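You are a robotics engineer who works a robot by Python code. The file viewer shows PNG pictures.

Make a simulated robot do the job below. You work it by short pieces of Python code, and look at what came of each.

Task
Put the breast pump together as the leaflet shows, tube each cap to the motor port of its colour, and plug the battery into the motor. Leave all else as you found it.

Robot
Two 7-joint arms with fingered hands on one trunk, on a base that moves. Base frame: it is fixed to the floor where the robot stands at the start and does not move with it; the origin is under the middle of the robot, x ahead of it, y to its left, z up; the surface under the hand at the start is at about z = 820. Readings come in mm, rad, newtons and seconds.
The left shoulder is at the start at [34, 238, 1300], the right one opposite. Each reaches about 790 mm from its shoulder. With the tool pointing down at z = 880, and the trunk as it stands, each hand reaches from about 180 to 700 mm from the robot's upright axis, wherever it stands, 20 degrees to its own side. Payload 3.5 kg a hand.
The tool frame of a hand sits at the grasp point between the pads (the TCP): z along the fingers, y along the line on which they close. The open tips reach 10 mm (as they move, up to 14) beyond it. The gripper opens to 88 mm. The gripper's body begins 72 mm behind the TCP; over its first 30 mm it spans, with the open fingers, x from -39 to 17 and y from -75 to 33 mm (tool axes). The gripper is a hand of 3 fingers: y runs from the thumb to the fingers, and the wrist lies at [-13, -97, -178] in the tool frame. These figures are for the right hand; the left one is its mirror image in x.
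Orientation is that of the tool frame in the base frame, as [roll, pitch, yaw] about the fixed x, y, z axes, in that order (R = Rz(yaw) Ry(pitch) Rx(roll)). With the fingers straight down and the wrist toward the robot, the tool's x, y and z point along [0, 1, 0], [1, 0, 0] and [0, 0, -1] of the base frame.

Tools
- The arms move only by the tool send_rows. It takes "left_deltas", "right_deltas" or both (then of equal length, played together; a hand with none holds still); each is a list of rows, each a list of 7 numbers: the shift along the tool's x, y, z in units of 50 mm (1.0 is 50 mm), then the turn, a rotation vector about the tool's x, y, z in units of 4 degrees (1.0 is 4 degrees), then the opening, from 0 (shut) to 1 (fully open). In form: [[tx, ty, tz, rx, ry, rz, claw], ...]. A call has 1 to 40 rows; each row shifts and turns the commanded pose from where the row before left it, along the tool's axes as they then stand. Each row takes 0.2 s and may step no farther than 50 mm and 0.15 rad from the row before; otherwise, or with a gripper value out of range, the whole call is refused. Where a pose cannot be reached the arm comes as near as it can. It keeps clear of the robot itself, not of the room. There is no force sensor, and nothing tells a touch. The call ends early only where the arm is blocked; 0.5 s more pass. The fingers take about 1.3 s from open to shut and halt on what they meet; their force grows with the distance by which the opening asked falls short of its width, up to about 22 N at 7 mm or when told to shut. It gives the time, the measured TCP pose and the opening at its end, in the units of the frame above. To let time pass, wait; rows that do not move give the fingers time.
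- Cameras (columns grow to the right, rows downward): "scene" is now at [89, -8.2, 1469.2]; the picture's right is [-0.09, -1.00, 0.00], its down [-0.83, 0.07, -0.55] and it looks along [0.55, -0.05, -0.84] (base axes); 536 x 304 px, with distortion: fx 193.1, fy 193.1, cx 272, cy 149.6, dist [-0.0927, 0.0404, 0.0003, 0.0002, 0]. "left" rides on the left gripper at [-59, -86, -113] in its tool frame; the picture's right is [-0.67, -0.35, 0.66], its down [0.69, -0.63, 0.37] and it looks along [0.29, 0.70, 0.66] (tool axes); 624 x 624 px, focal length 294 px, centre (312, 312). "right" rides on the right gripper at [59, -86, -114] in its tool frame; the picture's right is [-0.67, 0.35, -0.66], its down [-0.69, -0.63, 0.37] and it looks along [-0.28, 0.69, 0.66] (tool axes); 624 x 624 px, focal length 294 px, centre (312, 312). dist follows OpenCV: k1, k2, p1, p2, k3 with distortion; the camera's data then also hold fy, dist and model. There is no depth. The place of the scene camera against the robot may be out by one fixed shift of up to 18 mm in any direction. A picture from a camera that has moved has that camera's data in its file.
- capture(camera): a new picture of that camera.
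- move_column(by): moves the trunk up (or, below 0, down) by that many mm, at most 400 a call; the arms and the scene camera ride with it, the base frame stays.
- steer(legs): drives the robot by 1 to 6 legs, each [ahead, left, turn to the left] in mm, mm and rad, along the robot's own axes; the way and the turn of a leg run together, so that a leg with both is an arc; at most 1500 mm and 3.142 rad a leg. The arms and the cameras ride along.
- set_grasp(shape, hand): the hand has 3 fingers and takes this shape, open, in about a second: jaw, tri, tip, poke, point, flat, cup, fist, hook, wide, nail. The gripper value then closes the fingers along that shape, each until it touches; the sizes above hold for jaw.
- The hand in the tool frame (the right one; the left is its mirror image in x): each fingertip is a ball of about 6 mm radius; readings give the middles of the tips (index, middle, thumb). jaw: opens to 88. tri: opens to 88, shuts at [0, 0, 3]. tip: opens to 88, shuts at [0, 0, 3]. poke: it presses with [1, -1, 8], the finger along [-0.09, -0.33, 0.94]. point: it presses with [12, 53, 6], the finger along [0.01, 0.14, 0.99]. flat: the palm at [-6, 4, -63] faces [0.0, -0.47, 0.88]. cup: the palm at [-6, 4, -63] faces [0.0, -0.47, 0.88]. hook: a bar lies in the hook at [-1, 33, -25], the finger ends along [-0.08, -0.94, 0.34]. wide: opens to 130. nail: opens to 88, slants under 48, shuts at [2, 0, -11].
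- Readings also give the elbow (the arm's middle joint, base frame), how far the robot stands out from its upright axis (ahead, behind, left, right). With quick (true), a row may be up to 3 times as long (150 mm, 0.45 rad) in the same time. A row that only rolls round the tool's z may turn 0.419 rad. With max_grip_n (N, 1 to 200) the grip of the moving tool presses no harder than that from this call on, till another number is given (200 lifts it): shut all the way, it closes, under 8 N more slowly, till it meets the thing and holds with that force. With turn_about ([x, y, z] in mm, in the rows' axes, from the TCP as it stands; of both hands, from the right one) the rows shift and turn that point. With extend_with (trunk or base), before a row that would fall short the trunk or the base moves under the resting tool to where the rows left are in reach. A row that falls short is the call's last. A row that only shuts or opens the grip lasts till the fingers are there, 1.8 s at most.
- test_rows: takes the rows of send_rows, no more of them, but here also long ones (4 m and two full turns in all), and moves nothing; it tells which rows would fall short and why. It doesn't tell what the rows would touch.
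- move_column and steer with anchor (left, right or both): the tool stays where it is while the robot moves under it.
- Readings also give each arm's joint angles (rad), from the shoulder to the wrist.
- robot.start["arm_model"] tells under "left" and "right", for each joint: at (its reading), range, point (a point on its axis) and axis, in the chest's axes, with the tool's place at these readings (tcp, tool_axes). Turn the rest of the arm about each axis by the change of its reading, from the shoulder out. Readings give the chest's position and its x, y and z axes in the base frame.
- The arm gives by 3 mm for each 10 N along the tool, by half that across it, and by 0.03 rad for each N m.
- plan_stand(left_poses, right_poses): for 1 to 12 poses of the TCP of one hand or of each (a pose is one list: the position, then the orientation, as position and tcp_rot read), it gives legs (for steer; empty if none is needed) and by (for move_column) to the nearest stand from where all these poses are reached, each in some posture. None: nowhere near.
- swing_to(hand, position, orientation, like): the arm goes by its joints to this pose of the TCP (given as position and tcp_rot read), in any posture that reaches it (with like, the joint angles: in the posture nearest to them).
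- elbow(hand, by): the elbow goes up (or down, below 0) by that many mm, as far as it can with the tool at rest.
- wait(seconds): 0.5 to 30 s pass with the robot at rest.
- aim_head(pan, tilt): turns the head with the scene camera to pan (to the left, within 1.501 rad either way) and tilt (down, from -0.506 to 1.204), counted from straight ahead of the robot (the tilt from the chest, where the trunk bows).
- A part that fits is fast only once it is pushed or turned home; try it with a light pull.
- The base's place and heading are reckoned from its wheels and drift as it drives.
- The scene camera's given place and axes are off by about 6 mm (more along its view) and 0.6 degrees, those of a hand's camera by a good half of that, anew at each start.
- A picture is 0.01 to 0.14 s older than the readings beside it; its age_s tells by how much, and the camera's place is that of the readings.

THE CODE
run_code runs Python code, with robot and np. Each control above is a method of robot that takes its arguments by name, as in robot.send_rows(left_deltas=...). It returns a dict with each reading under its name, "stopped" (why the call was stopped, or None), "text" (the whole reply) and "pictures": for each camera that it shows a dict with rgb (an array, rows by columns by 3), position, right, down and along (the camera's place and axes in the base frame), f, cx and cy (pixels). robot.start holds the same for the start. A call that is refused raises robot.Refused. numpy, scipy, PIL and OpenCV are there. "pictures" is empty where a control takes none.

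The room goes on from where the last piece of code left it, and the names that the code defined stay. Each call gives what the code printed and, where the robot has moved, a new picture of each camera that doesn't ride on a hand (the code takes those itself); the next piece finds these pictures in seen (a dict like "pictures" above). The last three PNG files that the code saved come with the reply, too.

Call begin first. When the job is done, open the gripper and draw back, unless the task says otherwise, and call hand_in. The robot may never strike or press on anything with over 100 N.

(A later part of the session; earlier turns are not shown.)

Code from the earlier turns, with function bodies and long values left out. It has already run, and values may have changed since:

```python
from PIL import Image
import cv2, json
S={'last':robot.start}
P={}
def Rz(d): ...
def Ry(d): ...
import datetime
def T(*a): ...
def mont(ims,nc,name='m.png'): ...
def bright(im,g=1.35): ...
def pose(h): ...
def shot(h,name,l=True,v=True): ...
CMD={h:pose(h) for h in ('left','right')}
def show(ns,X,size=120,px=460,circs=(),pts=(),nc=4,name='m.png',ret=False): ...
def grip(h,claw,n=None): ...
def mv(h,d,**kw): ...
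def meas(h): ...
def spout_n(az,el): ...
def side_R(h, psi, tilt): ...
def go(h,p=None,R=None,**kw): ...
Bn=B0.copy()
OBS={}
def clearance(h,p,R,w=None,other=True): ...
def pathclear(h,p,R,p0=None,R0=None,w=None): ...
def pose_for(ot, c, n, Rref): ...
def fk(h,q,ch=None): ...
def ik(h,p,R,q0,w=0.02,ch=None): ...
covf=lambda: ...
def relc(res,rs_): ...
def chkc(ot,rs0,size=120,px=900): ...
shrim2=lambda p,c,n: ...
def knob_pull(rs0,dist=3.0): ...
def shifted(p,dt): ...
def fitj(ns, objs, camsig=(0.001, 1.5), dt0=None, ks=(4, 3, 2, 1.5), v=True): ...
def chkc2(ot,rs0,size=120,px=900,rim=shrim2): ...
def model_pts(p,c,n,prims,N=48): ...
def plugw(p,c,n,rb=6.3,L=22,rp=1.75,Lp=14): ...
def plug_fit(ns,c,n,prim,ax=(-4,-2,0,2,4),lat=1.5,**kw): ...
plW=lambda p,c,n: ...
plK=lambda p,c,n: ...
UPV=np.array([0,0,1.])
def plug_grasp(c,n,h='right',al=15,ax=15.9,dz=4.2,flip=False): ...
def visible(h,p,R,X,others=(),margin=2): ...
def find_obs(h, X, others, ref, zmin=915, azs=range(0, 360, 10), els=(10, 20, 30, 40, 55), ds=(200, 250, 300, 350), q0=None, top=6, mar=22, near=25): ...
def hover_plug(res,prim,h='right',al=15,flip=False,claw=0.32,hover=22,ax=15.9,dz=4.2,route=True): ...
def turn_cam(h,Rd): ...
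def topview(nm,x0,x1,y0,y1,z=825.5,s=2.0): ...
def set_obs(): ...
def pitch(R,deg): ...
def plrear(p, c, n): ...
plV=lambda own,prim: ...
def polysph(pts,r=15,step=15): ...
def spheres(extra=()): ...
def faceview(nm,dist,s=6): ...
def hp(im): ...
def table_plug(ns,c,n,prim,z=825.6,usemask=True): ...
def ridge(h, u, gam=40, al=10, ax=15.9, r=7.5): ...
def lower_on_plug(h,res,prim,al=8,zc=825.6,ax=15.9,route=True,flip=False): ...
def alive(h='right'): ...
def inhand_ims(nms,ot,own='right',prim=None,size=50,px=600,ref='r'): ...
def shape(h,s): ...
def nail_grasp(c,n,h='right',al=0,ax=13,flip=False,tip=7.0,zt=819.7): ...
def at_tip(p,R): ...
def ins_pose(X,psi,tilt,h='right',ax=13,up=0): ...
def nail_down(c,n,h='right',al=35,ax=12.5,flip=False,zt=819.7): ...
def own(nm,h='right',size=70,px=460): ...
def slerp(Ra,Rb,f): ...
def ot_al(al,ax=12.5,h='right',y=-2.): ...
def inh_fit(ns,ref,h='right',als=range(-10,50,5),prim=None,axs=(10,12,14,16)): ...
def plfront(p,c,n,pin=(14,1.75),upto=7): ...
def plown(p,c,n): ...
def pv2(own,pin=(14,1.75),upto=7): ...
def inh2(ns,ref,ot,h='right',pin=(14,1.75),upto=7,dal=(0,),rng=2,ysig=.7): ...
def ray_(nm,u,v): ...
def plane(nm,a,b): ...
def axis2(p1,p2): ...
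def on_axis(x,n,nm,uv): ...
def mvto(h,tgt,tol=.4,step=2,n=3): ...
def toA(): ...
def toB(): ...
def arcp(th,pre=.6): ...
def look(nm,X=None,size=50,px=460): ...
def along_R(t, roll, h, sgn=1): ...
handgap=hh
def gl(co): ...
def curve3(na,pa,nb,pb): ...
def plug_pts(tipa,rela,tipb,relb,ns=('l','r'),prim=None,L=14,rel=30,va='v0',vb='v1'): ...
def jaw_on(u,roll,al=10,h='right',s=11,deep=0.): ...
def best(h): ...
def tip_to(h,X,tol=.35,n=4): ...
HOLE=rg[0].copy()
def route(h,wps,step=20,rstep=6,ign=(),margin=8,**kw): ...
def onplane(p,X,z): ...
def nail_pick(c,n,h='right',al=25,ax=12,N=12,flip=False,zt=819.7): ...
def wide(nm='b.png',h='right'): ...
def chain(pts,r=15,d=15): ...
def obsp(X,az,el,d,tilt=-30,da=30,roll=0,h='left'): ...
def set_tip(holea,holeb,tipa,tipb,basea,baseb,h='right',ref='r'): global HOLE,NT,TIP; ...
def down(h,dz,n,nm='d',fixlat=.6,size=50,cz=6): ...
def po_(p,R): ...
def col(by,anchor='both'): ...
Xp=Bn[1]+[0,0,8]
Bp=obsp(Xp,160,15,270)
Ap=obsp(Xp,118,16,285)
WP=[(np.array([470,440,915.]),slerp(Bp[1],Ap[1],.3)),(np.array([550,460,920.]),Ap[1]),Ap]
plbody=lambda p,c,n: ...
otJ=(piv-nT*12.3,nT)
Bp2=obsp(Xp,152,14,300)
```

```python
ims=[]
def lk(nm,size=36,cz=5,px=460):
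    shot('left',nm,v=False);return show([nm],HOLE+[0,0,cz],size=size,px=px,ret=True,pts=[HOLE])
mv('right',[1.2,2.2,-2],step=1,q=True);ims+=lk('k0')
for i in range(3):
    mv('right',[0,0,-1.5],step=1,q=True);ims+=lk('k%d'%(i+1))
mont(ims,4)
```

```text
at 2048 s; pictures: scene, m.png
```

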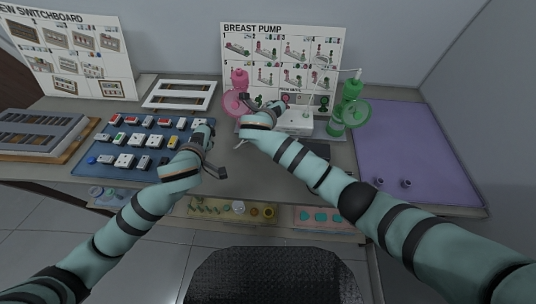

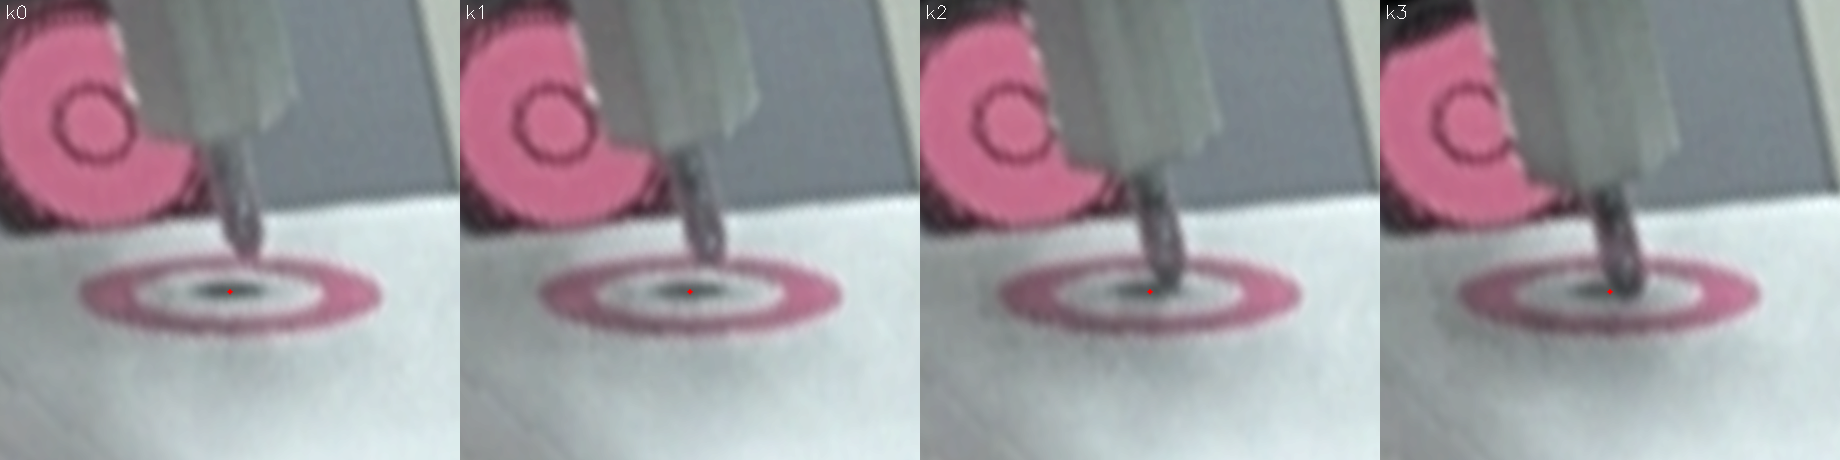

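```python
ims=[]
mv('right',[.6,1.2,0],step=1,q=True);ims+=lk('k0')
for i in range(3):
    mv('right',[0,0,-1.5],step=1,q=True);ims+=lk('k%d'%(i+1))
mont(ims,4)
```

```text
at 2053 s; pictures: scene, m.png
```

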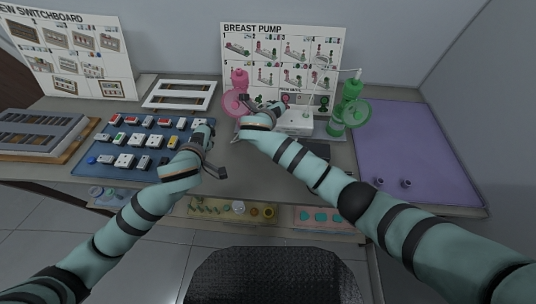

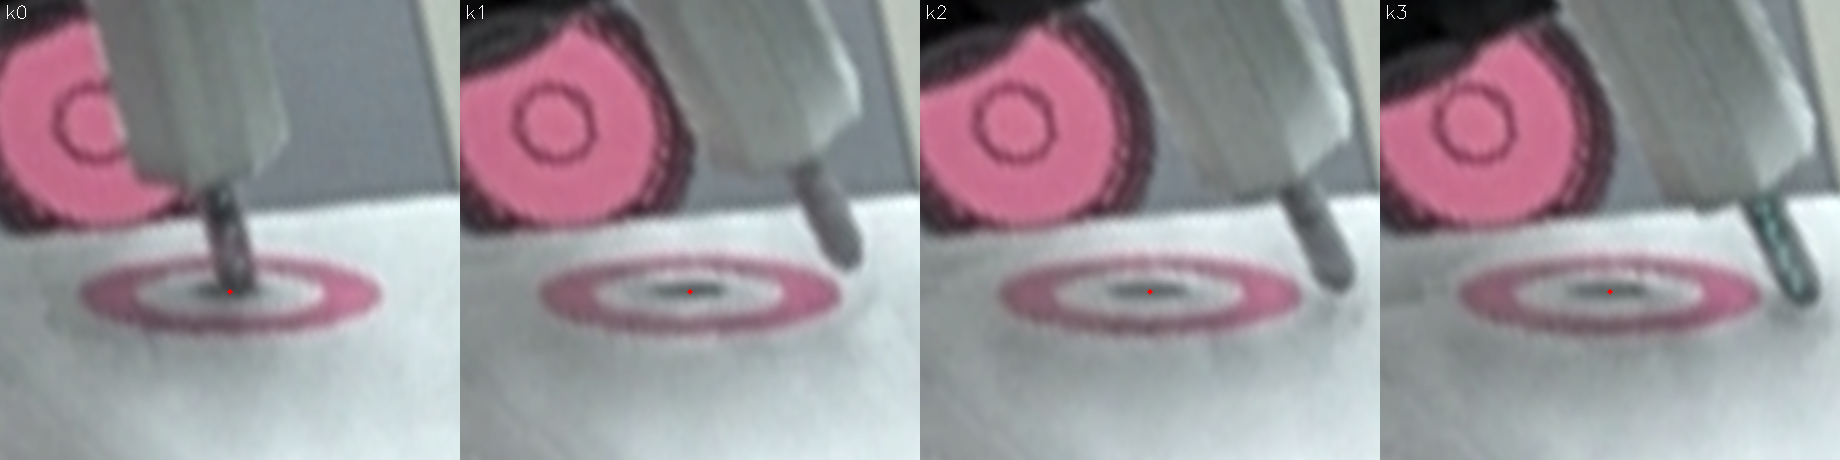

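```python
route('left',[(np.array([470,470,950.]),Bp[1])],step=20,ign=('tp',))
R=CMD['right'][1]
route('right',[(CMD['right'][0]+[-5,-8,22],R),(np.array([540,205,945.]),side_R('right',35,25)),(np.array([470,205,935.]),side_R('right',55,20))],step=6,rstep=2,ign=('tp','tg','p'))
l=shot('left','l');r=shot('right','r');wide()
```

```text
1 rows: every row is in reach
left [467.1 470.6 949.1] [0.168, 0.592, -0.368, 2.299, 0.197, -1.504, 1.297] [89.5, 624.5, 947.7] 13.7
3 rows: every row is in reach
right [469.3 204.9 935. ] [0.29, 0.414, -0.768, 2.046, -0.192, -1.045, 2.55] [125.5, -108.7, 926.6] 0.0
loc 25 dt [-0.61 -0.17  0.74] dr [-0.01 -0.07 -0.08] rms 0.049
loc 135 dt [-0.24 -0.05 -0.68] dr [0.09 0.09 0.05] rms 0.025
at 2064 s; pictures: scene, b.png
```

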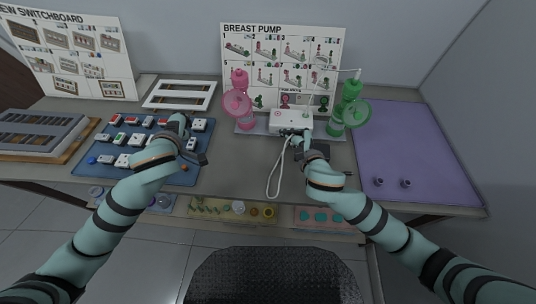

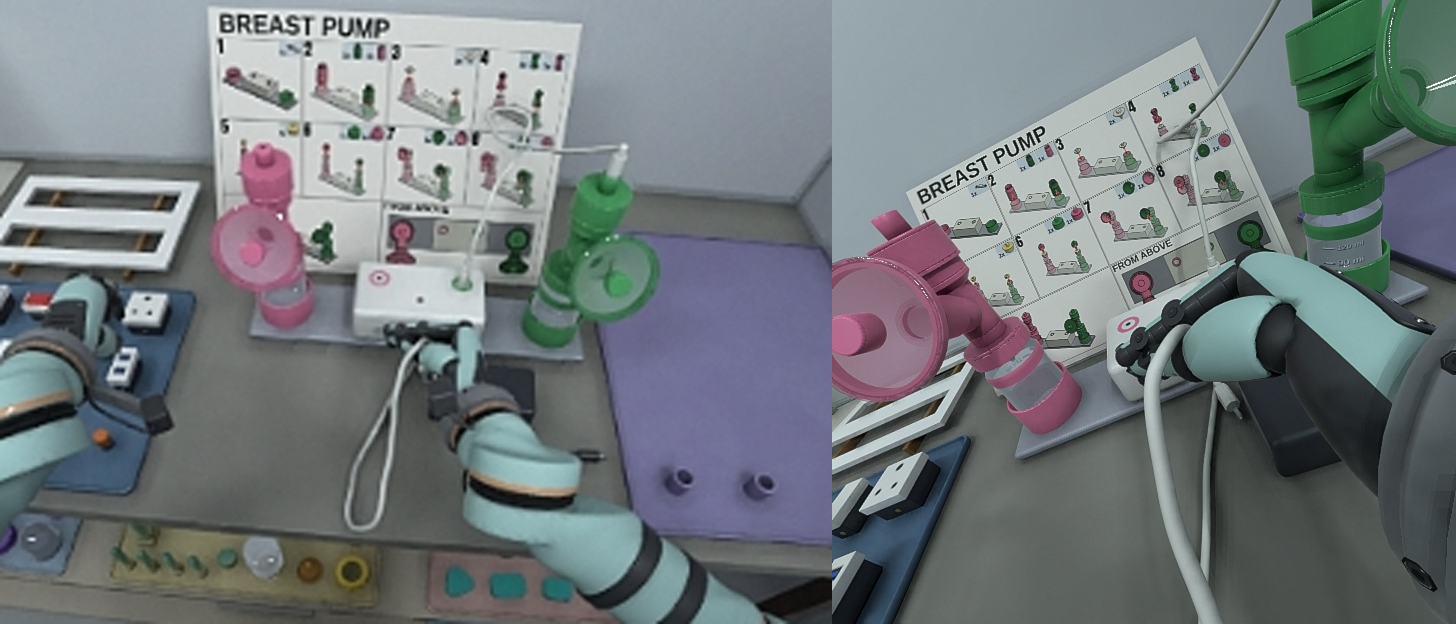

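```python
def upL(psi,tilt=0):
    # left hand with tool x up (camera below)
    z=spout_n(psi,-tilt);x=spout_n(psi,90-tilt);return np.c_[x,np.cross(z,x),z]
OBS.pop('tp',None)
qL=np.array(S['last']['left_joint angles']);qR=np.array(S['last']['right_joint angles'])
for nm,X in (('port',Bn[1]),('cap',np.array([597,327.6,1052.]))):
  for s in (85,):
    for pL_ in (-60,-40,-20,0,15,30):
        Rl=upL(pL_);pl=X+[0,0,s];c=clearance('left',pl,Rl,5,False);k=min(c,key=c.get)
        sol=[ik('left',pl,Rl,q0) for q0 in (np.array([.3,.3,-.8,1.9,-1.2,-1.2,1.]),np.array([.5,.5,-.8,1.7,-2.,-1.,1.5]),np.array([.8,.8,-1,1.6,0,-.8,0.]))];q,e=min(sol,key=lambda a:a[1])
        g=[round(handgap(pl,Rl,5,*pose_for(otJ,X,UPV,side_R('right',pr,20)),25)) for pr in (35,50,65,80)]
        print(nm,pL_,k,round(c[k]),'e%.2f'%e,np.round(q,1),np.round(fk('left',q)[2][3]),g)
```

```text
port -60 p -38 e0.11 [ 1.3  0.2 -1.5  0.2 -0.4  1.8 -1. ] [ 328.  443. 1094.] [32, 37, 41, 43]
port -40 p -45 e0.00 [ 1.2  0.6 -1.6  1.1 -2.3 -0.9  2.6] [ 323.  558. 1118.] [11, 29, 35, 40]
port -20 p -35 e0.00 [ 1.   0.6 -1.2  1.4 -2.  -0.3  1.7] [ 289.  580. 1064.] [1, 7, 23, 34]
port 0 p 5 e0.00 [ 1.   0.5 -1.2  1.5 -0.7 -0.6  0.5] [ 286.  559. 1045.] [-32, -4, 4, 17]
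port 15 p 36 e0.00 [ 0.8  0.3 -1.1  1.5 -0.5 -0.9  0.2] [ 263.  515. 1001.] [-46, -32, -4, 4]
port 30 tg 31 e0.00 [ 0.9  0.2 -1.   1.4 -0.5 -1.2  0.3] [263. 465. 995.] [-68, -46, -32, -4]
cap -60 p 71 e0.00 [ 1.3  0.8 -1.1  1.  -0.5  1.6 -0.5] [ 313.  612. 1176.] [32, 37, 41, 43]
cap -40 p 71 e0.00 [ 1.2  1.  -1.   1.5 -0.3  0.8 -0.3] [ 273.  666. 1165.] [11, 29, 35, 40]
cap -20 p 71 e0.00 [ 1.1  1.1 -1.   1.8 -0.1  0.1 -0.1] [ 255.  683. 1157.] [1, 7, 23, 34]
cap 0 p 62 e0.00 [ 1.   1.  -0.9  2.   0.1 -0.5 -0.1] [ 261.  668. 1132.] [-32, -4, 4, 17]
cap 15 p 60 e0.00 [ 1.   0.8 -0.9  2.   0.1 -1.  -0. ] [ 276.  632. 1097.] [-46, -32, -4, 4]
cap 30 p 57 e0.00 [ 0.9  0.6 -0.8  1.9  0.1 -1.4 -0. ] [ 286.  575. 1056.] [-68, -46, -32, -4]
at 2064 s; pictures: none, as the robot has not moved
```

```python
RG=along_R([-.05,.88,-.47],45,'left')
route('left',[(np.array([430,410,990.]),slerp(CMD['left'][1],RG,.5)),(np.array([400,350,1000.]),Rz(-25)@RG)],step=20,claw=.4)
shot('left','l1')
route('left',[(np.array([400,360,935.]),Rz(-25)@RG)],step=20)
shot('left','l2');r=shot('right','r');mont([bright(P[k]['rgb'],1.3) for k in ('l1','l2','r')],3,'a.png')
```

```text
3 rows: every row is in reach
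left [ 396.7  350.3 1001.7] [0.014, 0.742, -0.464, 2.47, 0.061, -0.764, 1.428] [40.2, 663.0, 970.1] 34.0
loc 86 dt [-0.31  0.28 -0.09] dr [ 0.03 -0.    0.04] rms 0.042
1 rows: every row is in reach
left [396.8 359.9 935.8] [-0.11, 0.67, -0.468, 2.288, -0.143, -0.463, 1.354] [1.5, 644.8, 958.0] 34.0
loc 74 dt [-0.7  -0.19 -0.07] dr [ 0.07 -0.02 -0.05] rms 0.048
loc 135 dt [-0.15 -0.03 -0.8 ] dr [0.09 0.1  0.05] rms 0.026
at 2073 s; pictures: scene, a.png
```

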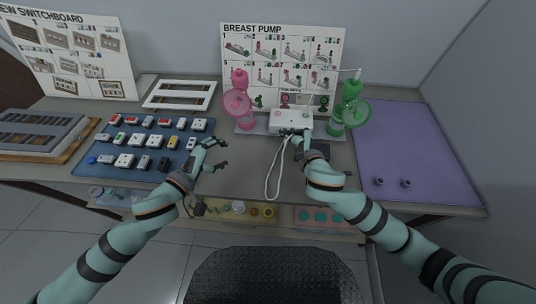

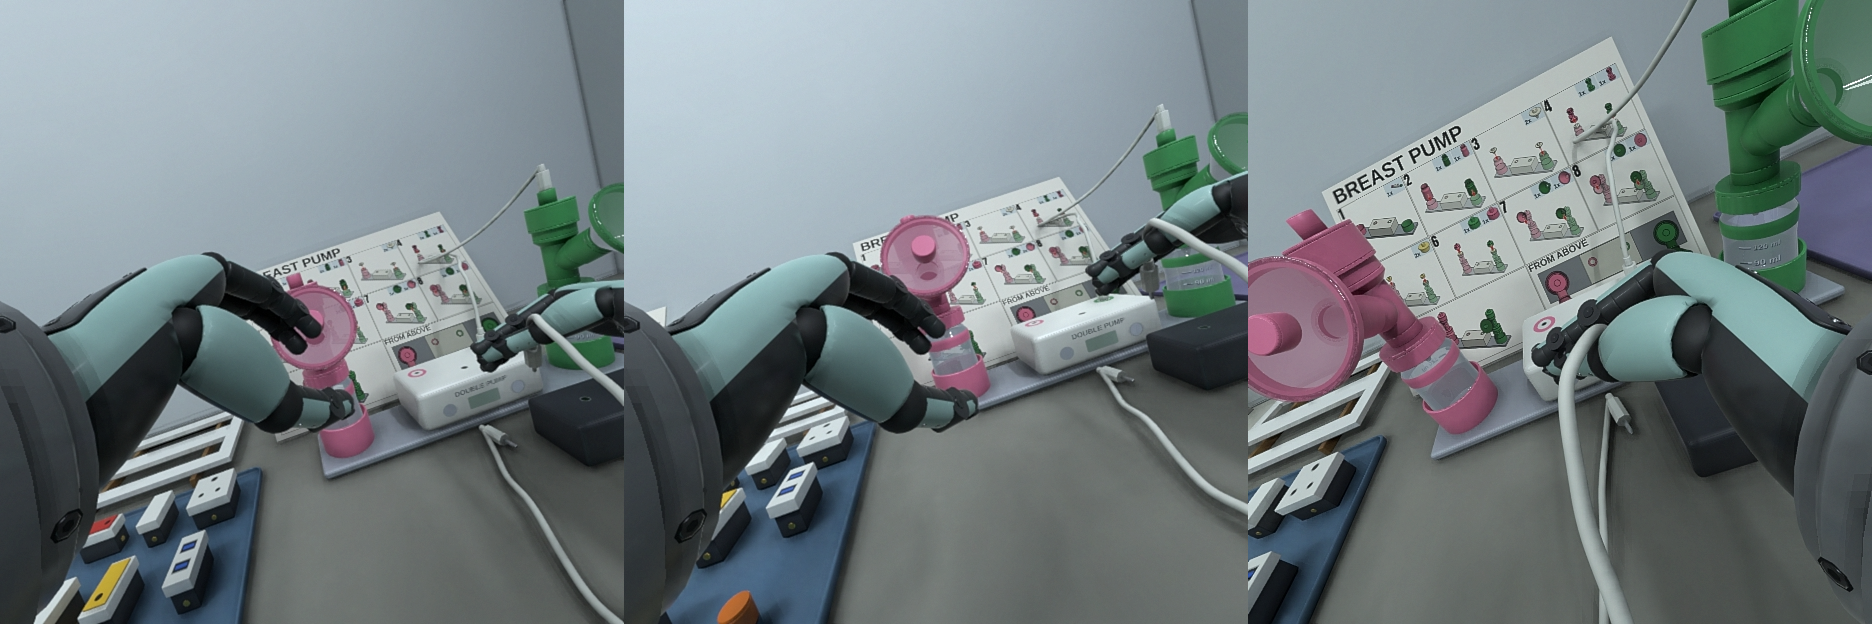

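```python
cv_=curve3('l2',[(531,221),(542,224),(555,231),(575,244),(600,260),(620,274)],'r',[(352,328),(335,345),(321,375),(318,410),(324,455),(338,510),(355,565),(372,620)])
print(curve3('l1',[(535,319),(550,332),(570,350),(590,370),(615,393)],'r',[(352,328),(335,345),(321,375),(318,410),(324,455),(338,510),(355,565),(372,620)]).shape)
def roll_R(t,a):
    t=np.array(t,float);t/=np.linalg.norm(t);d=-UPV+t*t[2];d/=np.linalg.norm(d);f=np.cross(d,t);z=d*np.cos(np.radians(a))+f*np.sin(np.radians(a));return np.c_[t,np.cross(z,t),z]
qL=np.array(S['last']['left_joint angles'])
for i in (2,3,4):
  G=cv_[i];tt=cv_[i+1]-cv_[i-1];tt/=np.linalg.norm(tt)
  for a in (-90,-70,-50,-30,0):
    R=roll_R(tt,a);c=clearance('left',G,R,34);q,e=ik('left',G,R,qL);print(i,a,np.round(tt,2),np.round(R[:,2],2),{k:round(v) for k,v in c.items() if v<50},round(e,2),np.round(q,1))
```

```text
[435.  180.1 965.8] 0.0 6
[409.1 199.6 963.6] 0.05 122
[399.4 202.5 958.1] 0.03 161
[388.2 204.6 949.1] 0.06 206
[376.4 206.2 939.3] 0.04 260
[371.6 206.3 931.8] 2.37 279
[430.3 188.5 964.8] 0.0 47
[409.2 200.1 962.2] 0.02 125
[395.3 203.6 954. ] 0.06 178
[384.6 205.4 944.9] 0.01 223
[373.  206.8 935.6] 0.02 278
(5, 3)
2 -90 [-0.81  0.19 -0.56] [-0.23 -0.97 -0.  ] {'other': 1} 0.0 [ 0.6  0.6 -0.7  1.9  1.6 -1.   2.1]
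2 -70 [-0.81  0.19 -0.56] [-0.03 -0.96 -0.28] {'other': 6} 0.0 [ 0.5  0.5 -0.7  2.1  1.2 -1.4  2.7]
2 -50 [-0.81  0.19 -0.56] [ 0.17 -0.83 -0.53] {'other': 7} 0.0 [ 0.2 -0.4 -0.4  2.2  0.6 -2.2  2.3]
2 -30 [-0.81  0.19 -0.56] [ 0.35 -0.6  -0.72] {'other': -5} 0.0 [ 0.2 -0.4 -0.6  2.1  0.2 -2.3  2.5]
2 0 [-0.81  0.19 -0.56] [ 0.54 -0.13 -0.83] {'other': -31} 0.75 [ 0.4 -0.4 -0.8  1.8  0.  -2.6  3. ]
3 -90 [-0.77  0.12 -0.63] [-0.16 -0.99 -0.  ] {'other': 10} 0.0 [ 0.5  0.6 -0.7  2.   1.4 -0.9  2.2]
3 -70 [-0.77  0.12 -0.63] [ 0.06 -0.96 -0.27] {'other': 12} 0.0 [ 0.3  0.3 -0.6  2.2  1.  -1.5  2.6]
3 -50 [-0.77  0.12 -0.63] [ 0.28 -0.82 -0.5 ] {'other': 5} 0.0 [ 0.  -0.4 -0.5  2.2  0.4 -1.9  2.2]
3 -30 [-0.77  0.12 -0.63] [ 0.46 -0.58 -0.67] {'other': 0} 0.0 [ 0.1 -0.4 -0.7  2.1 -0.  -2.1  2.5]
3 0 [-0.77  0.12 -0.63] [ 0.62 -0.1  -0.78] {'other': -18} 1.04 [ 0.3 -0.4 -0.8  1.8 -0.2 -2.5  3. ]
4 -90 [-0.69  0.07 -0.72] [-0.1  -0.99 -0.  ] {'other': 19} 0.0 [ 0.3  0.6 -0.7  2.1  1.1 -0.8  2.1]
4 -70 [-0.69  0.07 -0.72] [ 0.15 -0.96 -0.24] {'other': 14} 0.0 [ 0.1  0.1 -0.5  2.2  0.7 -1.4  2.3]
4 -50 [-0.69  0.07 -0.72] [ 0.38 -0.81 -0.44] {'other': 7} 0.0 [-0.2 -0.4 -0.6  2.2  0.1 -1.6  2. ]
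4 -30 [-0.69  0.07 -0.72] [ 0.57 -0.56 -0.6 ] {'other': 3} 0.0 [-0.1 -0.4 -0.8  2.1 -0.3 -1.7  2.4]
4 0 [-0.69  0.07 -0.72] [ 0.72 -0.07 -0.69] {'other': -32} 1.09 [ 0.1 -0.4 -0.9  1.8 -0.4 -2.3  3. ]
at 2073 s; pictures: none, as the robot has not moved
```

```python
route('left',[(np.array([420,450,960.]),CMD['left'][1])],step=20)
t,R=CMD['right'];print('plug in tool',R.T@(T('l2',1152-624,289,'l1',538,372)[0]-t))
route('right',[(np.array([505,262,905.]),side_R('right',45,30)),(np.array([508,266,872.]),side_R('right',50,35))],step=6,rstep=3,ign=('p',))
l=shot('left','l',l=False);r=shot('right','r',l=False);show(['l','r'],[490,255,850],size=170,px=800,nc=2)
```

```text
1 rows: every row is in reach
left [417.7 450.5 961.4] [-0.15, 0.955, -0.257, 2.25, -0.007, -0.271, 1.445] [2.9, 709.2, 1022.0] 34.0
plug in tool [-29.04  -5.02 -23.32]
2 rows: every row is in reach
right [507.2 265.3 872.1] [0.435, 0.129, -0.796, 1.681, -0.152, -1.267, 2.48] [162.1, -19.4, 924.9] 0.0
at 2081 s; pictures: scene, m.png
```

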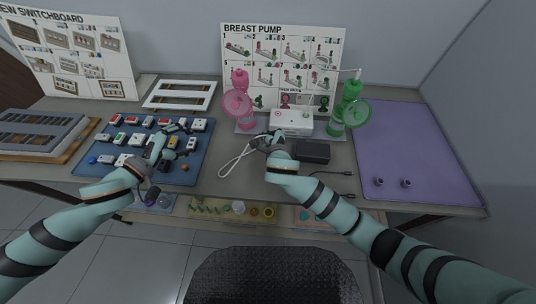

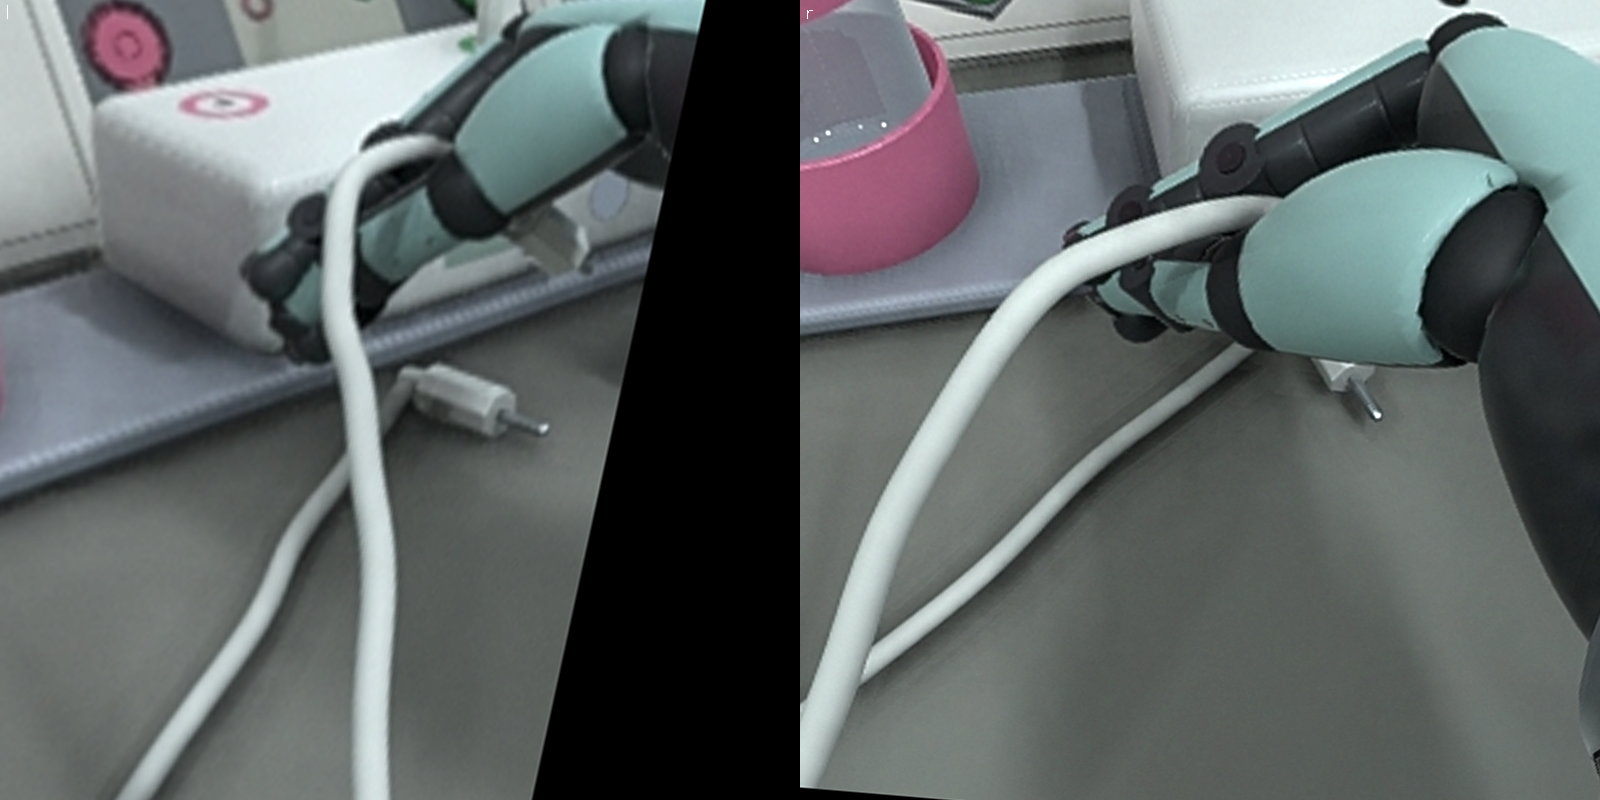

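```python
import inspect
wide()
print(pose('left'),pose('right'))
print(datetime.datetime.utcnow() if hasattr(datetime,'datetime') else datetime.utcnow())
```

```text
(array([417.65, 450.22, 961.2 ]), array([[ 0.33,  0.78,  0.53],
       [ 0.82,  0.04, -0.57],
       [-0.47,  0.62, -0.63]])) (array([507.18, 265.34, 872.1 ]), array([[ 0.37,  0.77,  0.53],
       [ 0.44, -0.64,  0.63],
       [ 0.82,  0.  , -0.58]]))
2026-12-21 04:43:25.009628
at 2083 s; pictures: b.png
```

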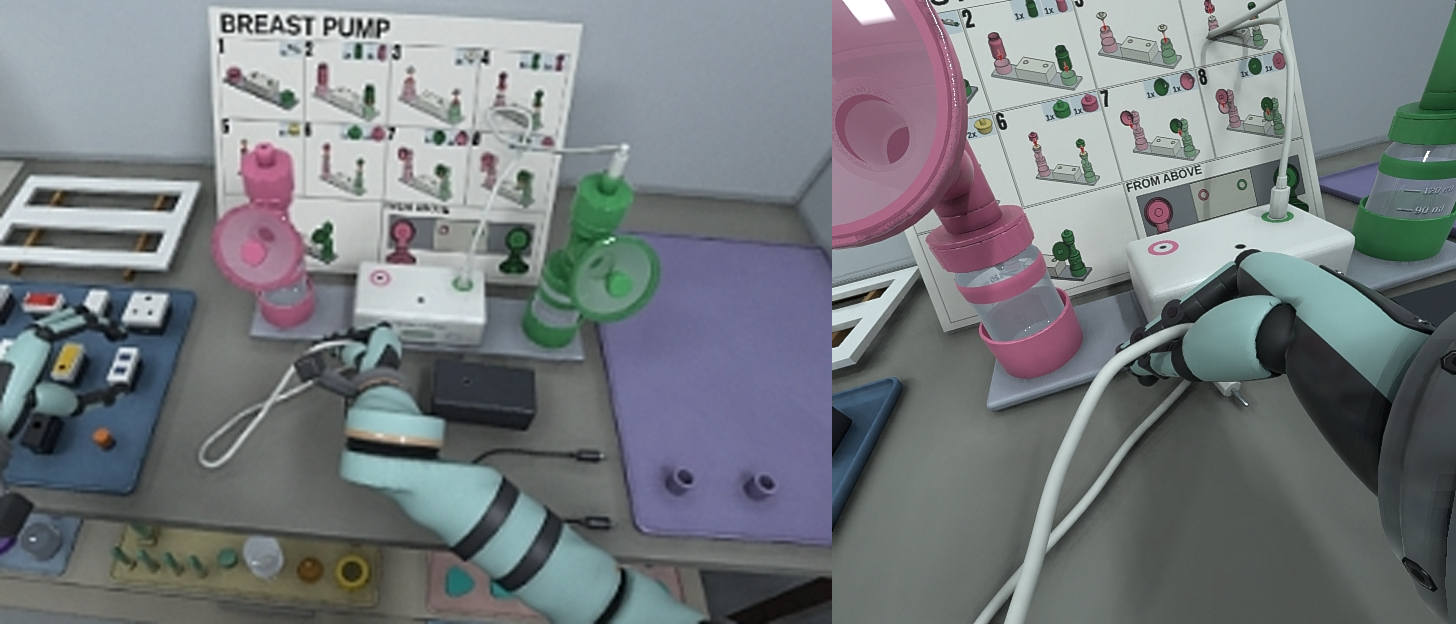

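```python
shot('left','l',l=False);shot('right','r',l=False)
Image.fromarray(np.hstack([bright(P['l']['rgb'],1.3),bright(P['r']['rgb'],1.3)])).save('b.png')
print(P['l']['position'],P['r']['position'])
print(robot.start['arm_model']['left'].keys() if isinstance(robot.start['arm_model']['left'],dict) else '')
print([j['range'] for j in robot.start['arm_model']['left']['joints']] if 'joints' in robot.start['arm_model']['left'] else robot.start['arm_model']['left'])
print(S['last']['left_joint angles'],S['last']['right_joint angles'])
```

```text
[ 268.03  462.82 1006.05] [403.27 279.13 985.56]
dict_keys(['at', 'range', 'point', 'axis', 'slides', 'tcp', 'tool_axes'])
{'at': [1.00897, 0.22794, -0.53023, 1.46555, 0.97616, -2.02493, 1.4399], 'range': [[-1.15192, 2.96706], [-0.40143, 2.56563], [-2.56563, 2.56563], [0.03491, 2.51327], [-2.86234, 2.86234], [-2.86234, 2.86234], [-3.00197, 3.00197]], 'point': [[37.1, 173.8, 1.0], [53.9, 238.4, 9.9], [130.3, 246.4, -37.7], [320.8, 244.6, -132.4], [390.8, 186.2, -102.6], [490.7, 52.0, -3.5], [525.0, 52.0, -46.5]], 'axis': [[0.0006, -0.9555, -0.2949], [0.5309, -0.2496, 0.8098], [-0.8453, -0.088, 0.527], [-0.3206, -0.7056, -0.6319], [-0.5139, 0.69, -0.5097], [-0.9833, -0.113, -0.1428], [-0.6224, 0.0005, 0.7827]], 'slides': [False, False, False, False, False, False, False], 'tcp': [592.2, 39.2, -178.7], 'tool_axes': [[0.0001, 1.0, -0.0006], [0.9997, 0.0, 0.026], [0.026, -0.0006, -0.9997]]}
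[-0.15, 0.953, -0.257, 2.251, -0.009, -0.274, 1.445] [0.435, 0.129, -0.796, 1.681, -0.152, -1.267, 2.48]
at 2086 s; pictures: b.png
```

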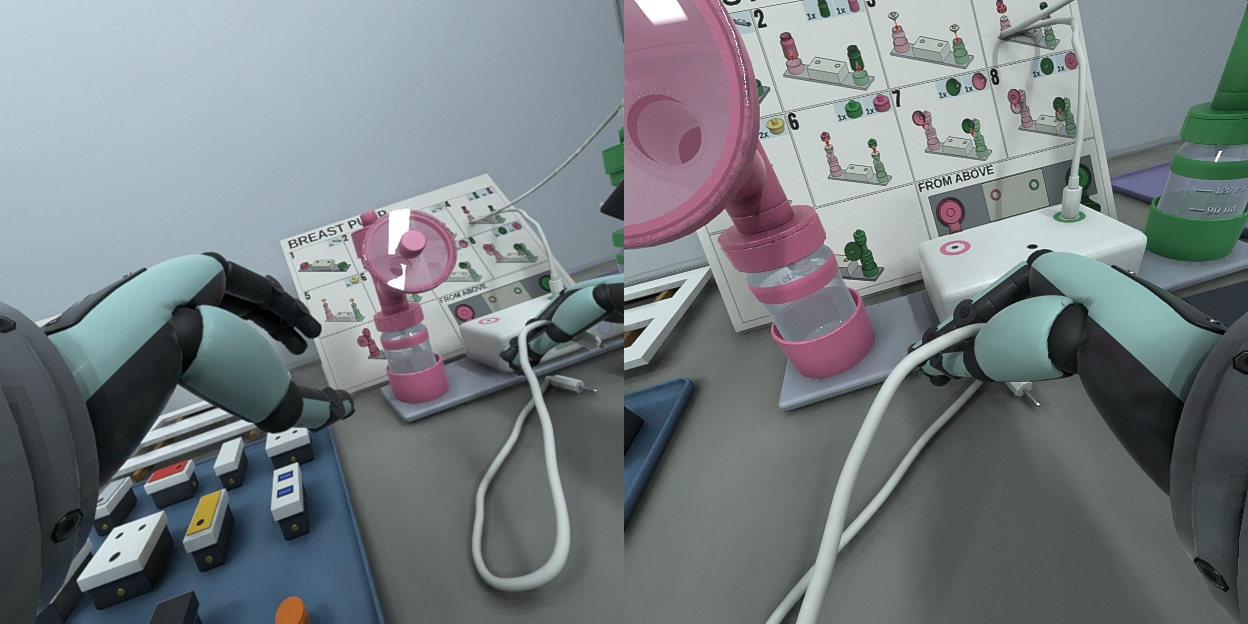

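```python
p,R=CMD['left']
R2=Rz(-25)@R
print(pathclear('left',p+[25,40,25],R2))
route('left',[(p+np.array([25,40,25]),R2)])
shot('left','l2',l=False)
Image.fromarray(np.hstack([cv2.resize(bright(P[n]['rgb'],1.3)[280:624,280:624],(688,688),interpolation=cv2.INTER_CUBIC) for n in ('l','l2')])).save('b.png')
Image.fromarray(bright(P['l2']['rgb'],1.3)).save('a.png')
```

```text
{'g': 383, 'p': 96, 'motor': 245, 'blue': 70, 'batt': 298, 'tg': 341, 'table': 115, 'wall': 846, 'leaf': 99, 'back': 397, 'other': 142}
1 rows: every row is in reach
left [443.8 491.  984.7] [0.183, 1.361, -0.504, 1.89, -0.056, 0.494, 1.44] [77.6, 759.8, 1127.3] 34.0
at 2089 s; pictures: scene, b.png, a.png
```

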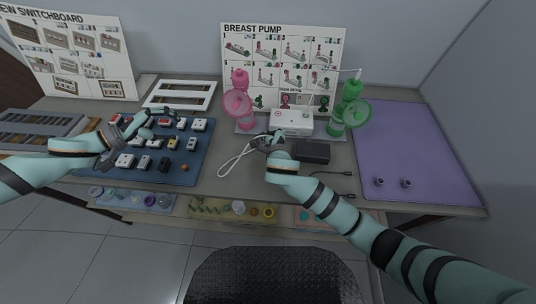

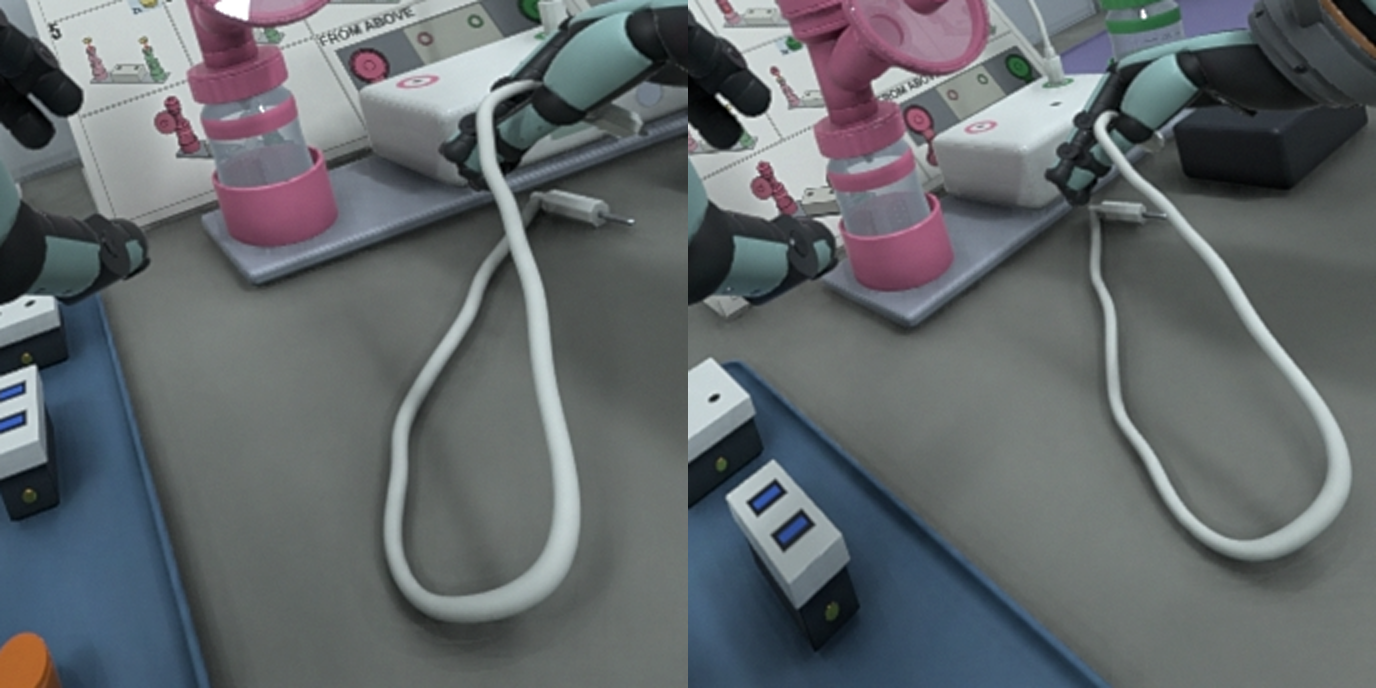

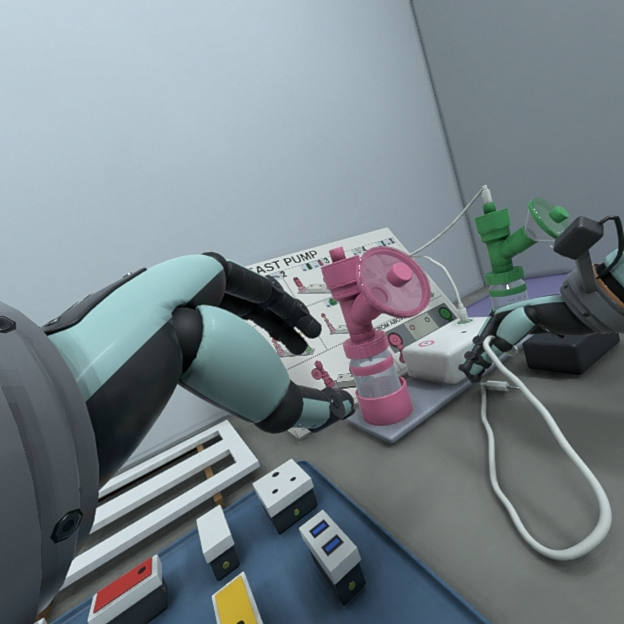

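```python
zz=lambda L:[(280+(a+.5)/2-.5,280+(b+.5)/2-.5) for a,b in L]
pa=zz([(487,140),(500,190),(522,250),(538,320),(547,400),(562,460),(568,520),(555,570),(520,598),(470,610),(420,600)])
pb=zz([(417,120),(415,135),(430,165),(470,205),(520,255),(555,315),(590,360),(630,410),(650,460),(643,500),(610,535),(565,550),(520,535),(480,490),(455,450)])
cv_=curve3('l',pa,'l2',pb)
print()
pr=[(355,326),(330,333),(300,350),(280,375),(262,405),(240,450),(222,490),(208,540),(195,580),(184,620)]
cv2_=curve3('l',zz([(520,88),(495,102)])+pa[:6],'r',pr)
print(np.cumsum(np.linalg.norm(np.diff(cv_,axis=0),axis=1)))
print('tip',T('l',*zz([(633,222)])[0],'l2',*zz([(478,215)])[0]),'rigid front',T('l',*zz([(635,127)])[0],'l2',*zz([(470,140)])[0]))
```

```text
[465.1 293.7 900.7] 0.03 70
[445.9 309.9 891.8] 0.07 109
[426.7 323.9 882.4] 0.04 145
[412.3 336.7 870.9] 0.11 182
[397.7 352.5 862. ] 0.05 228
[388.  360.6 855.4] 0.01 264
[381.3 368.6 848.2] 0.02 301
[379.7 376.3 839.6] 0.03 341
[383.8 383.9 830.7] 0.01 380
[400.5 387.8 809.9] 0.44 439
[392.1 404.8 831.5] 0.2 439

[450.4 289.  922.2] 0.02 170
[477.8 275.3 907.8] 0.0 98
[465.6 293.2 900.3] 0.01 173
[444.1 311.4 893.1] 0.0 265
[428.4 323.5 882.1] 0.98 359
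[429.  329.  862.2] 5.94 359
[430.5 336.5 839.1] 10.57 359
[430.2 341.2 823.5] 14.86 359
[ 26.64  52.2   74.65  97.93 112.22 124.91 136.55 148.96 175.89 204.6 ]
tip (array([490.55, 210.34, 824.74]), array([0.7, 0.7])) rigid front (array([489.52, 200.31, 868.72]), array([1.24, 1.24]))
at 2089 s; pictures: none, as the robot has not moved
```

```python
Xg_=np.array([402.,347.8,864.7]);t=np.array([-.63,.63,-.44]);t/=np.linalg.norm(t)
qL=S['last']['left_joint angles']
for al in (15,25):
  for roll in (-20,0,20):
    R=along_R(t,roll,'left',1)@Ry(-al)
    c=clearance('left',Xg_,R,w=30);q,e=ik('left',Xg_,R,[0,.9,-.3,2.2,0,-.5,1.4])
    print(al,roll,np.round(R.T@t,2),{k:round(v) for k,v in c.items() if v<60},np.round(q,2),round(e,2),np.round(fk('left',q)[2][3]))
print(Bn)
for psi in (0,15,30,45):
  for tilt in (15,25):
    R=upL(psi,tilt);p=np.array([600,214,1085.])
    c=clearance('left',p,R,w=6,other=False);q,e=ik('left',p,R,[0,.9,-.3,2.,0,-.5,0])
    Rr_=side_R('right',45,12)
    print(psi,tilt,{k:round(v) for k,v in c.items() if v<60},'gap',round(handgap(p,R,6,np.array([600,214,897.]),Rr_,30)),np.round(q,2),round(e,2),np.round(fk('left',q)[2][3]))
```

```text
15 -20 [ 0.97  0.   -0.26] {'blue': 46, 'table': 22, 'other': 48} [ 0.04  0.34 -0.39  2.21  0.6  -1.55  2.  ] 0.0 [ 47. 561. 913.]
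15 0 [ 0.97  0.   -0.26] {'blue': 58, 'table': 28, 'other': 26} [-0.17 -0.01 -0.42  2.2  -0.08 -1.31  1.73] 0.0 [-19. 456. 904.]
15 20 [ 0.97 -0.   -0.26] {'table': 28, 'other': -8} [-0.25 -0.06 -0.57  2.07 -0.77 -1.11  1.99] 0.0 [-41. 436. 910.]
25 -20 [ 0.91  0.   -0.42] {'blue': 34, 'table': 21} [-0.05  0.37 -0.39  2.2   0.49 -1.25  1.99] 0.0 [ 19. 570. 916.]
25 0 [ 0.91  0.   -0.42] {'blue': 50, 'table': 27, 'other': 42} [-0.24  0.05 -0.42  2.19 -0.14 -1.03  1.78] 0.0 [-39. 473. 907.]
25 20 [ 0.91 -0.   -0.42] {'table': 28, 'other': 13} [-0.28  0.01 -0.55  2.05 -0.9  -0.9   2.15] 0.0 [-54. 456. 911.]
[[592.06 118.47 881.38]
 [599.95 214.26 881.35]
 [566.03 168.83 881.38]]
0 15 {'p': 34} gap 76 [ 1.    0.52 -0.8   1.77  0.51 -0.86 -0.43] 0.0 [ 299.  556. 1063.]
0 25 {'p': 50} gap 91 [ 1.06  0.51 -0.76  1.74  0.78 -1.   -0.44] 0.0 [ 310.  551. 1078.]
15 15 {'p': 57} gap 52 [ 0.9   0.25 -0.66  1.75  0.27 -1.2  -0.33] 0.0 [ 282.  490. 1017.]
15 25 {} gap 70 [ 0.97  0.26 -0.62  1.73  0.51 -1.33 -0.27] 0.0 [ 296.  488. 1035.]
30 15 {} gap 36 [ 0.85 -0.01 -0.56  1.64 -0.03 -1.38 -0.27] 0.0 [260. 418. 998.]
30 25 {} gap 58 [ 0.91 -0.02 -0.49  1.64  0.18 -1.52 -0.22] 0.0 [ 271.  412. 1011.]
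45 15 {} gap 35 [ 0.89 -0.21 -0.48  1.45 -0.33 -1.51 -0.12] 0.0 [ 249.  361. 1008.]
45 25 {} gap 57 [ 0.93 -0.23 -0.4   1.46 -0.16 -1.6  -0.1 ] 0.0 [ 255.  353. 1019.]
at 2089 s; pictures: none, as the robot has not moved
```

```python
RG=along_R(t,-5,'left',1)@Ry(-20)
p,R=CMD['left']
route('left',[(p-np.array([25,40,25]),Rz(25)@R),(Xg_-RG[:,2]*70+[0,20,0],RG),(Xg_-RG[:,2]*30,RG)],claw=0.35)
shot('left','l',l=False);shot('right','r',l=False)
show(['l','r'],Xg_,size=160,px=620,pts=list(cv_[:9])+[Xg_])
```

```text
4 rows: every row is in reach
left [385.7 364.3 886. ] [-0.143, 0.257, -0.433, 2.342, 0.166, -1.386, 1.943] [-13.9, 532.7, 907.5] 32.0
at 2096 s; pictures: scene, m.png
```

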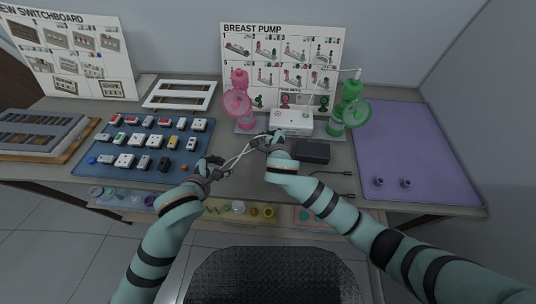

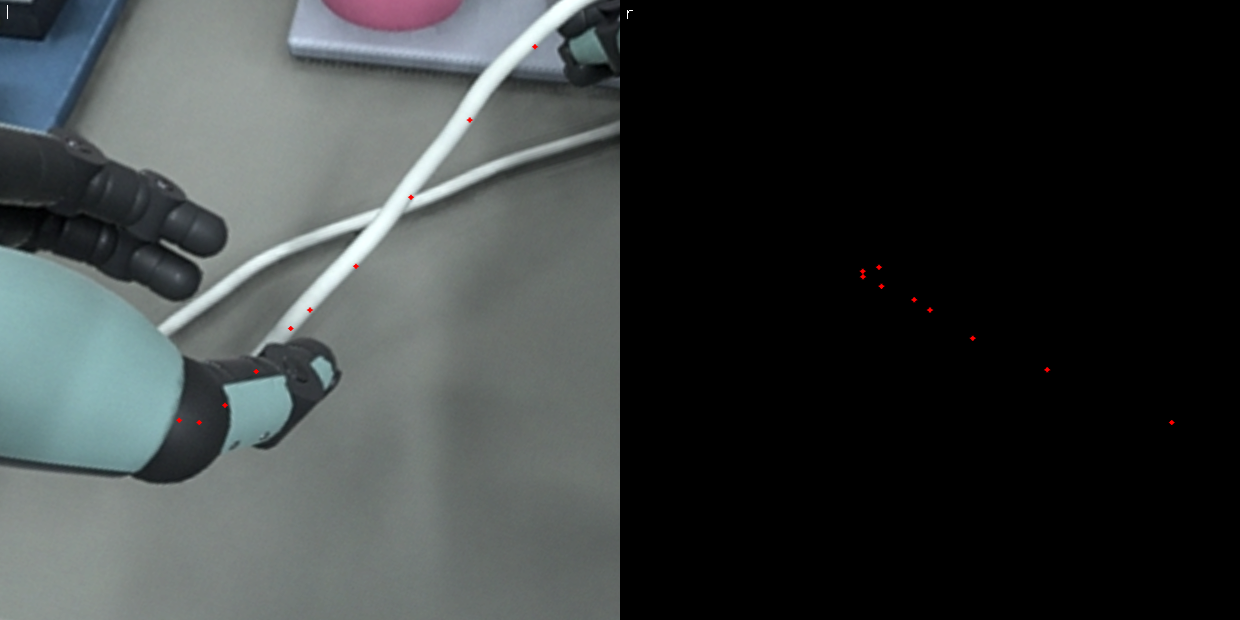

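```python
cv3=curve3('v0',[(490,80),(450,135),(410,187),(375,233),(330,281),(290,321),(268,345)],'l2',pb)
k=np.argmin(np.linalg.norm(cv3-Xg_,axis=1));print(k,cv3[k]-Xg_)
tt=cv3[-1]-cv3[-4];tt/=np.linalg.norm(tt);print(tt,RG.T@tt)
print(meas('left')-CMD['left'][0])
```

```text
[454.2 305.3 897.7] 0.13 91
[440.8 314.8 890.9] 0.03 117
[427.9 324.3 884.6] 0.02 141
[417.3 332.4 878.5] 0.03 164
[408.  343.  869.5] 0.03 192
[398.6 352.6 863.9] 0.0 223
[392.9 357.8 860.7] 0.0 244
5 [-3.42  4.75 -0.75]
[-0.62  0.64 -0.45] [ 0.94  0.02 -0.33]
[-2.16 -0.93  1.4 ]
at 2098 s; pictures: none, as the robot has not moved
```

```python
Xg_=np.array([402.,349.,866.])
go('left',Xg_+np.array([1.,.5,-.7])+RG[:,2]*0.5,RG,step=10)
print(meas('left')-Xg_)
shot('left','l',l=False)
grip('left',0,7)
shot('left','l2',l=False)
show(['l','l2'],Xg_,size=110,px=620)
```

```text
left [401.8 347.8 865.2] err [-1.4 -1.4  0.2] [-0.2  0.1 -0.5] w 32.0 elb [-0.9, 527.9, 908.1] t 2101.3
[-0.7  -1.28 -0.9 ]
grip left 0.0 [[-6.3, 5.0, 4.1], [8.0, 2.4, 4.0], [-0.3, -5.4, 4.9]] None
at 2104 s; pictures: scene, m.png
```

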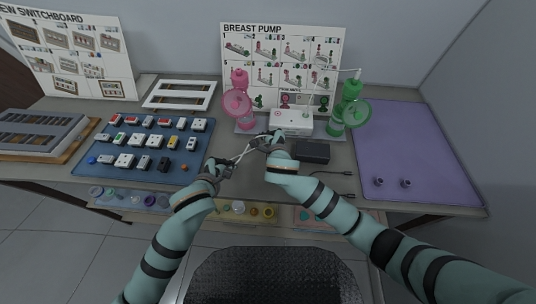

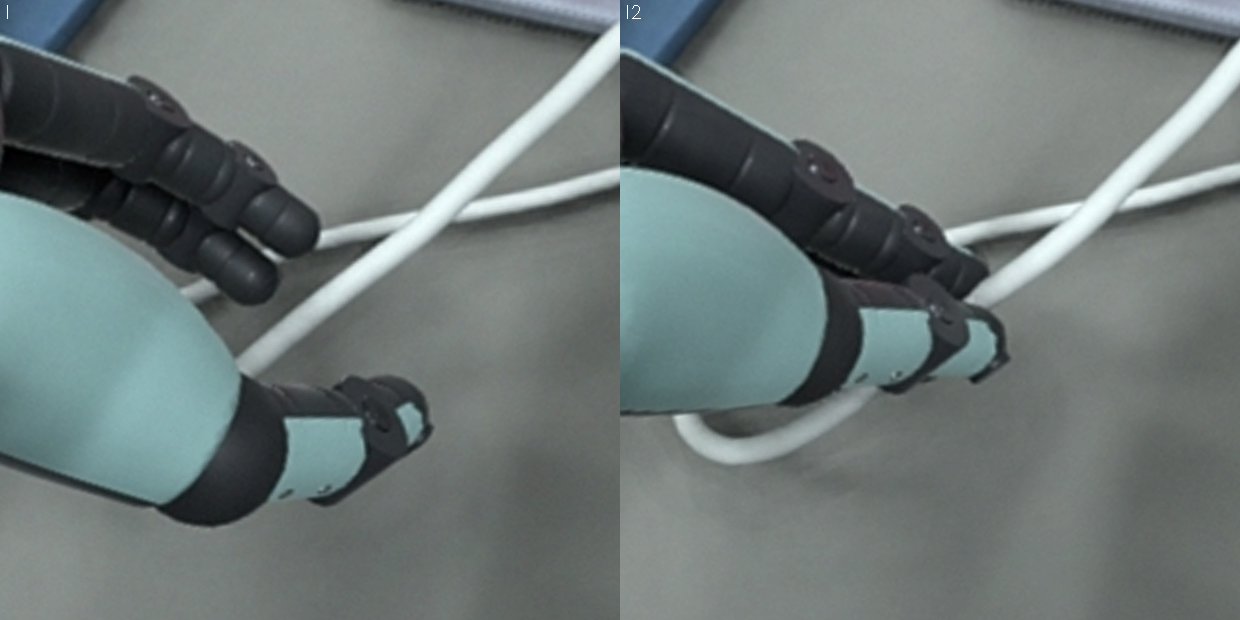

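```python
mv('left',[4,-4,30],step=8)
shot('left','l3',l=False)
print(S['last']['left_fingertips'])
ims=[own('l2','left',160,620),own('l3','left',160,620)]
mont(ims,2)
```

```text
left [404.4 345.1 895. ] err [-2.8 -0.1  0. ] [-0.   0.3 -0.3] w 0.0 elb [15.6, 529.1, 903.4] t 2107.5
[[-6.3, 5.0, 4.1], [9.1, 1.0, 4.3], [-0.3, -5.4, 4.9]]
at 2108 s; pictures: scene, m.png
```

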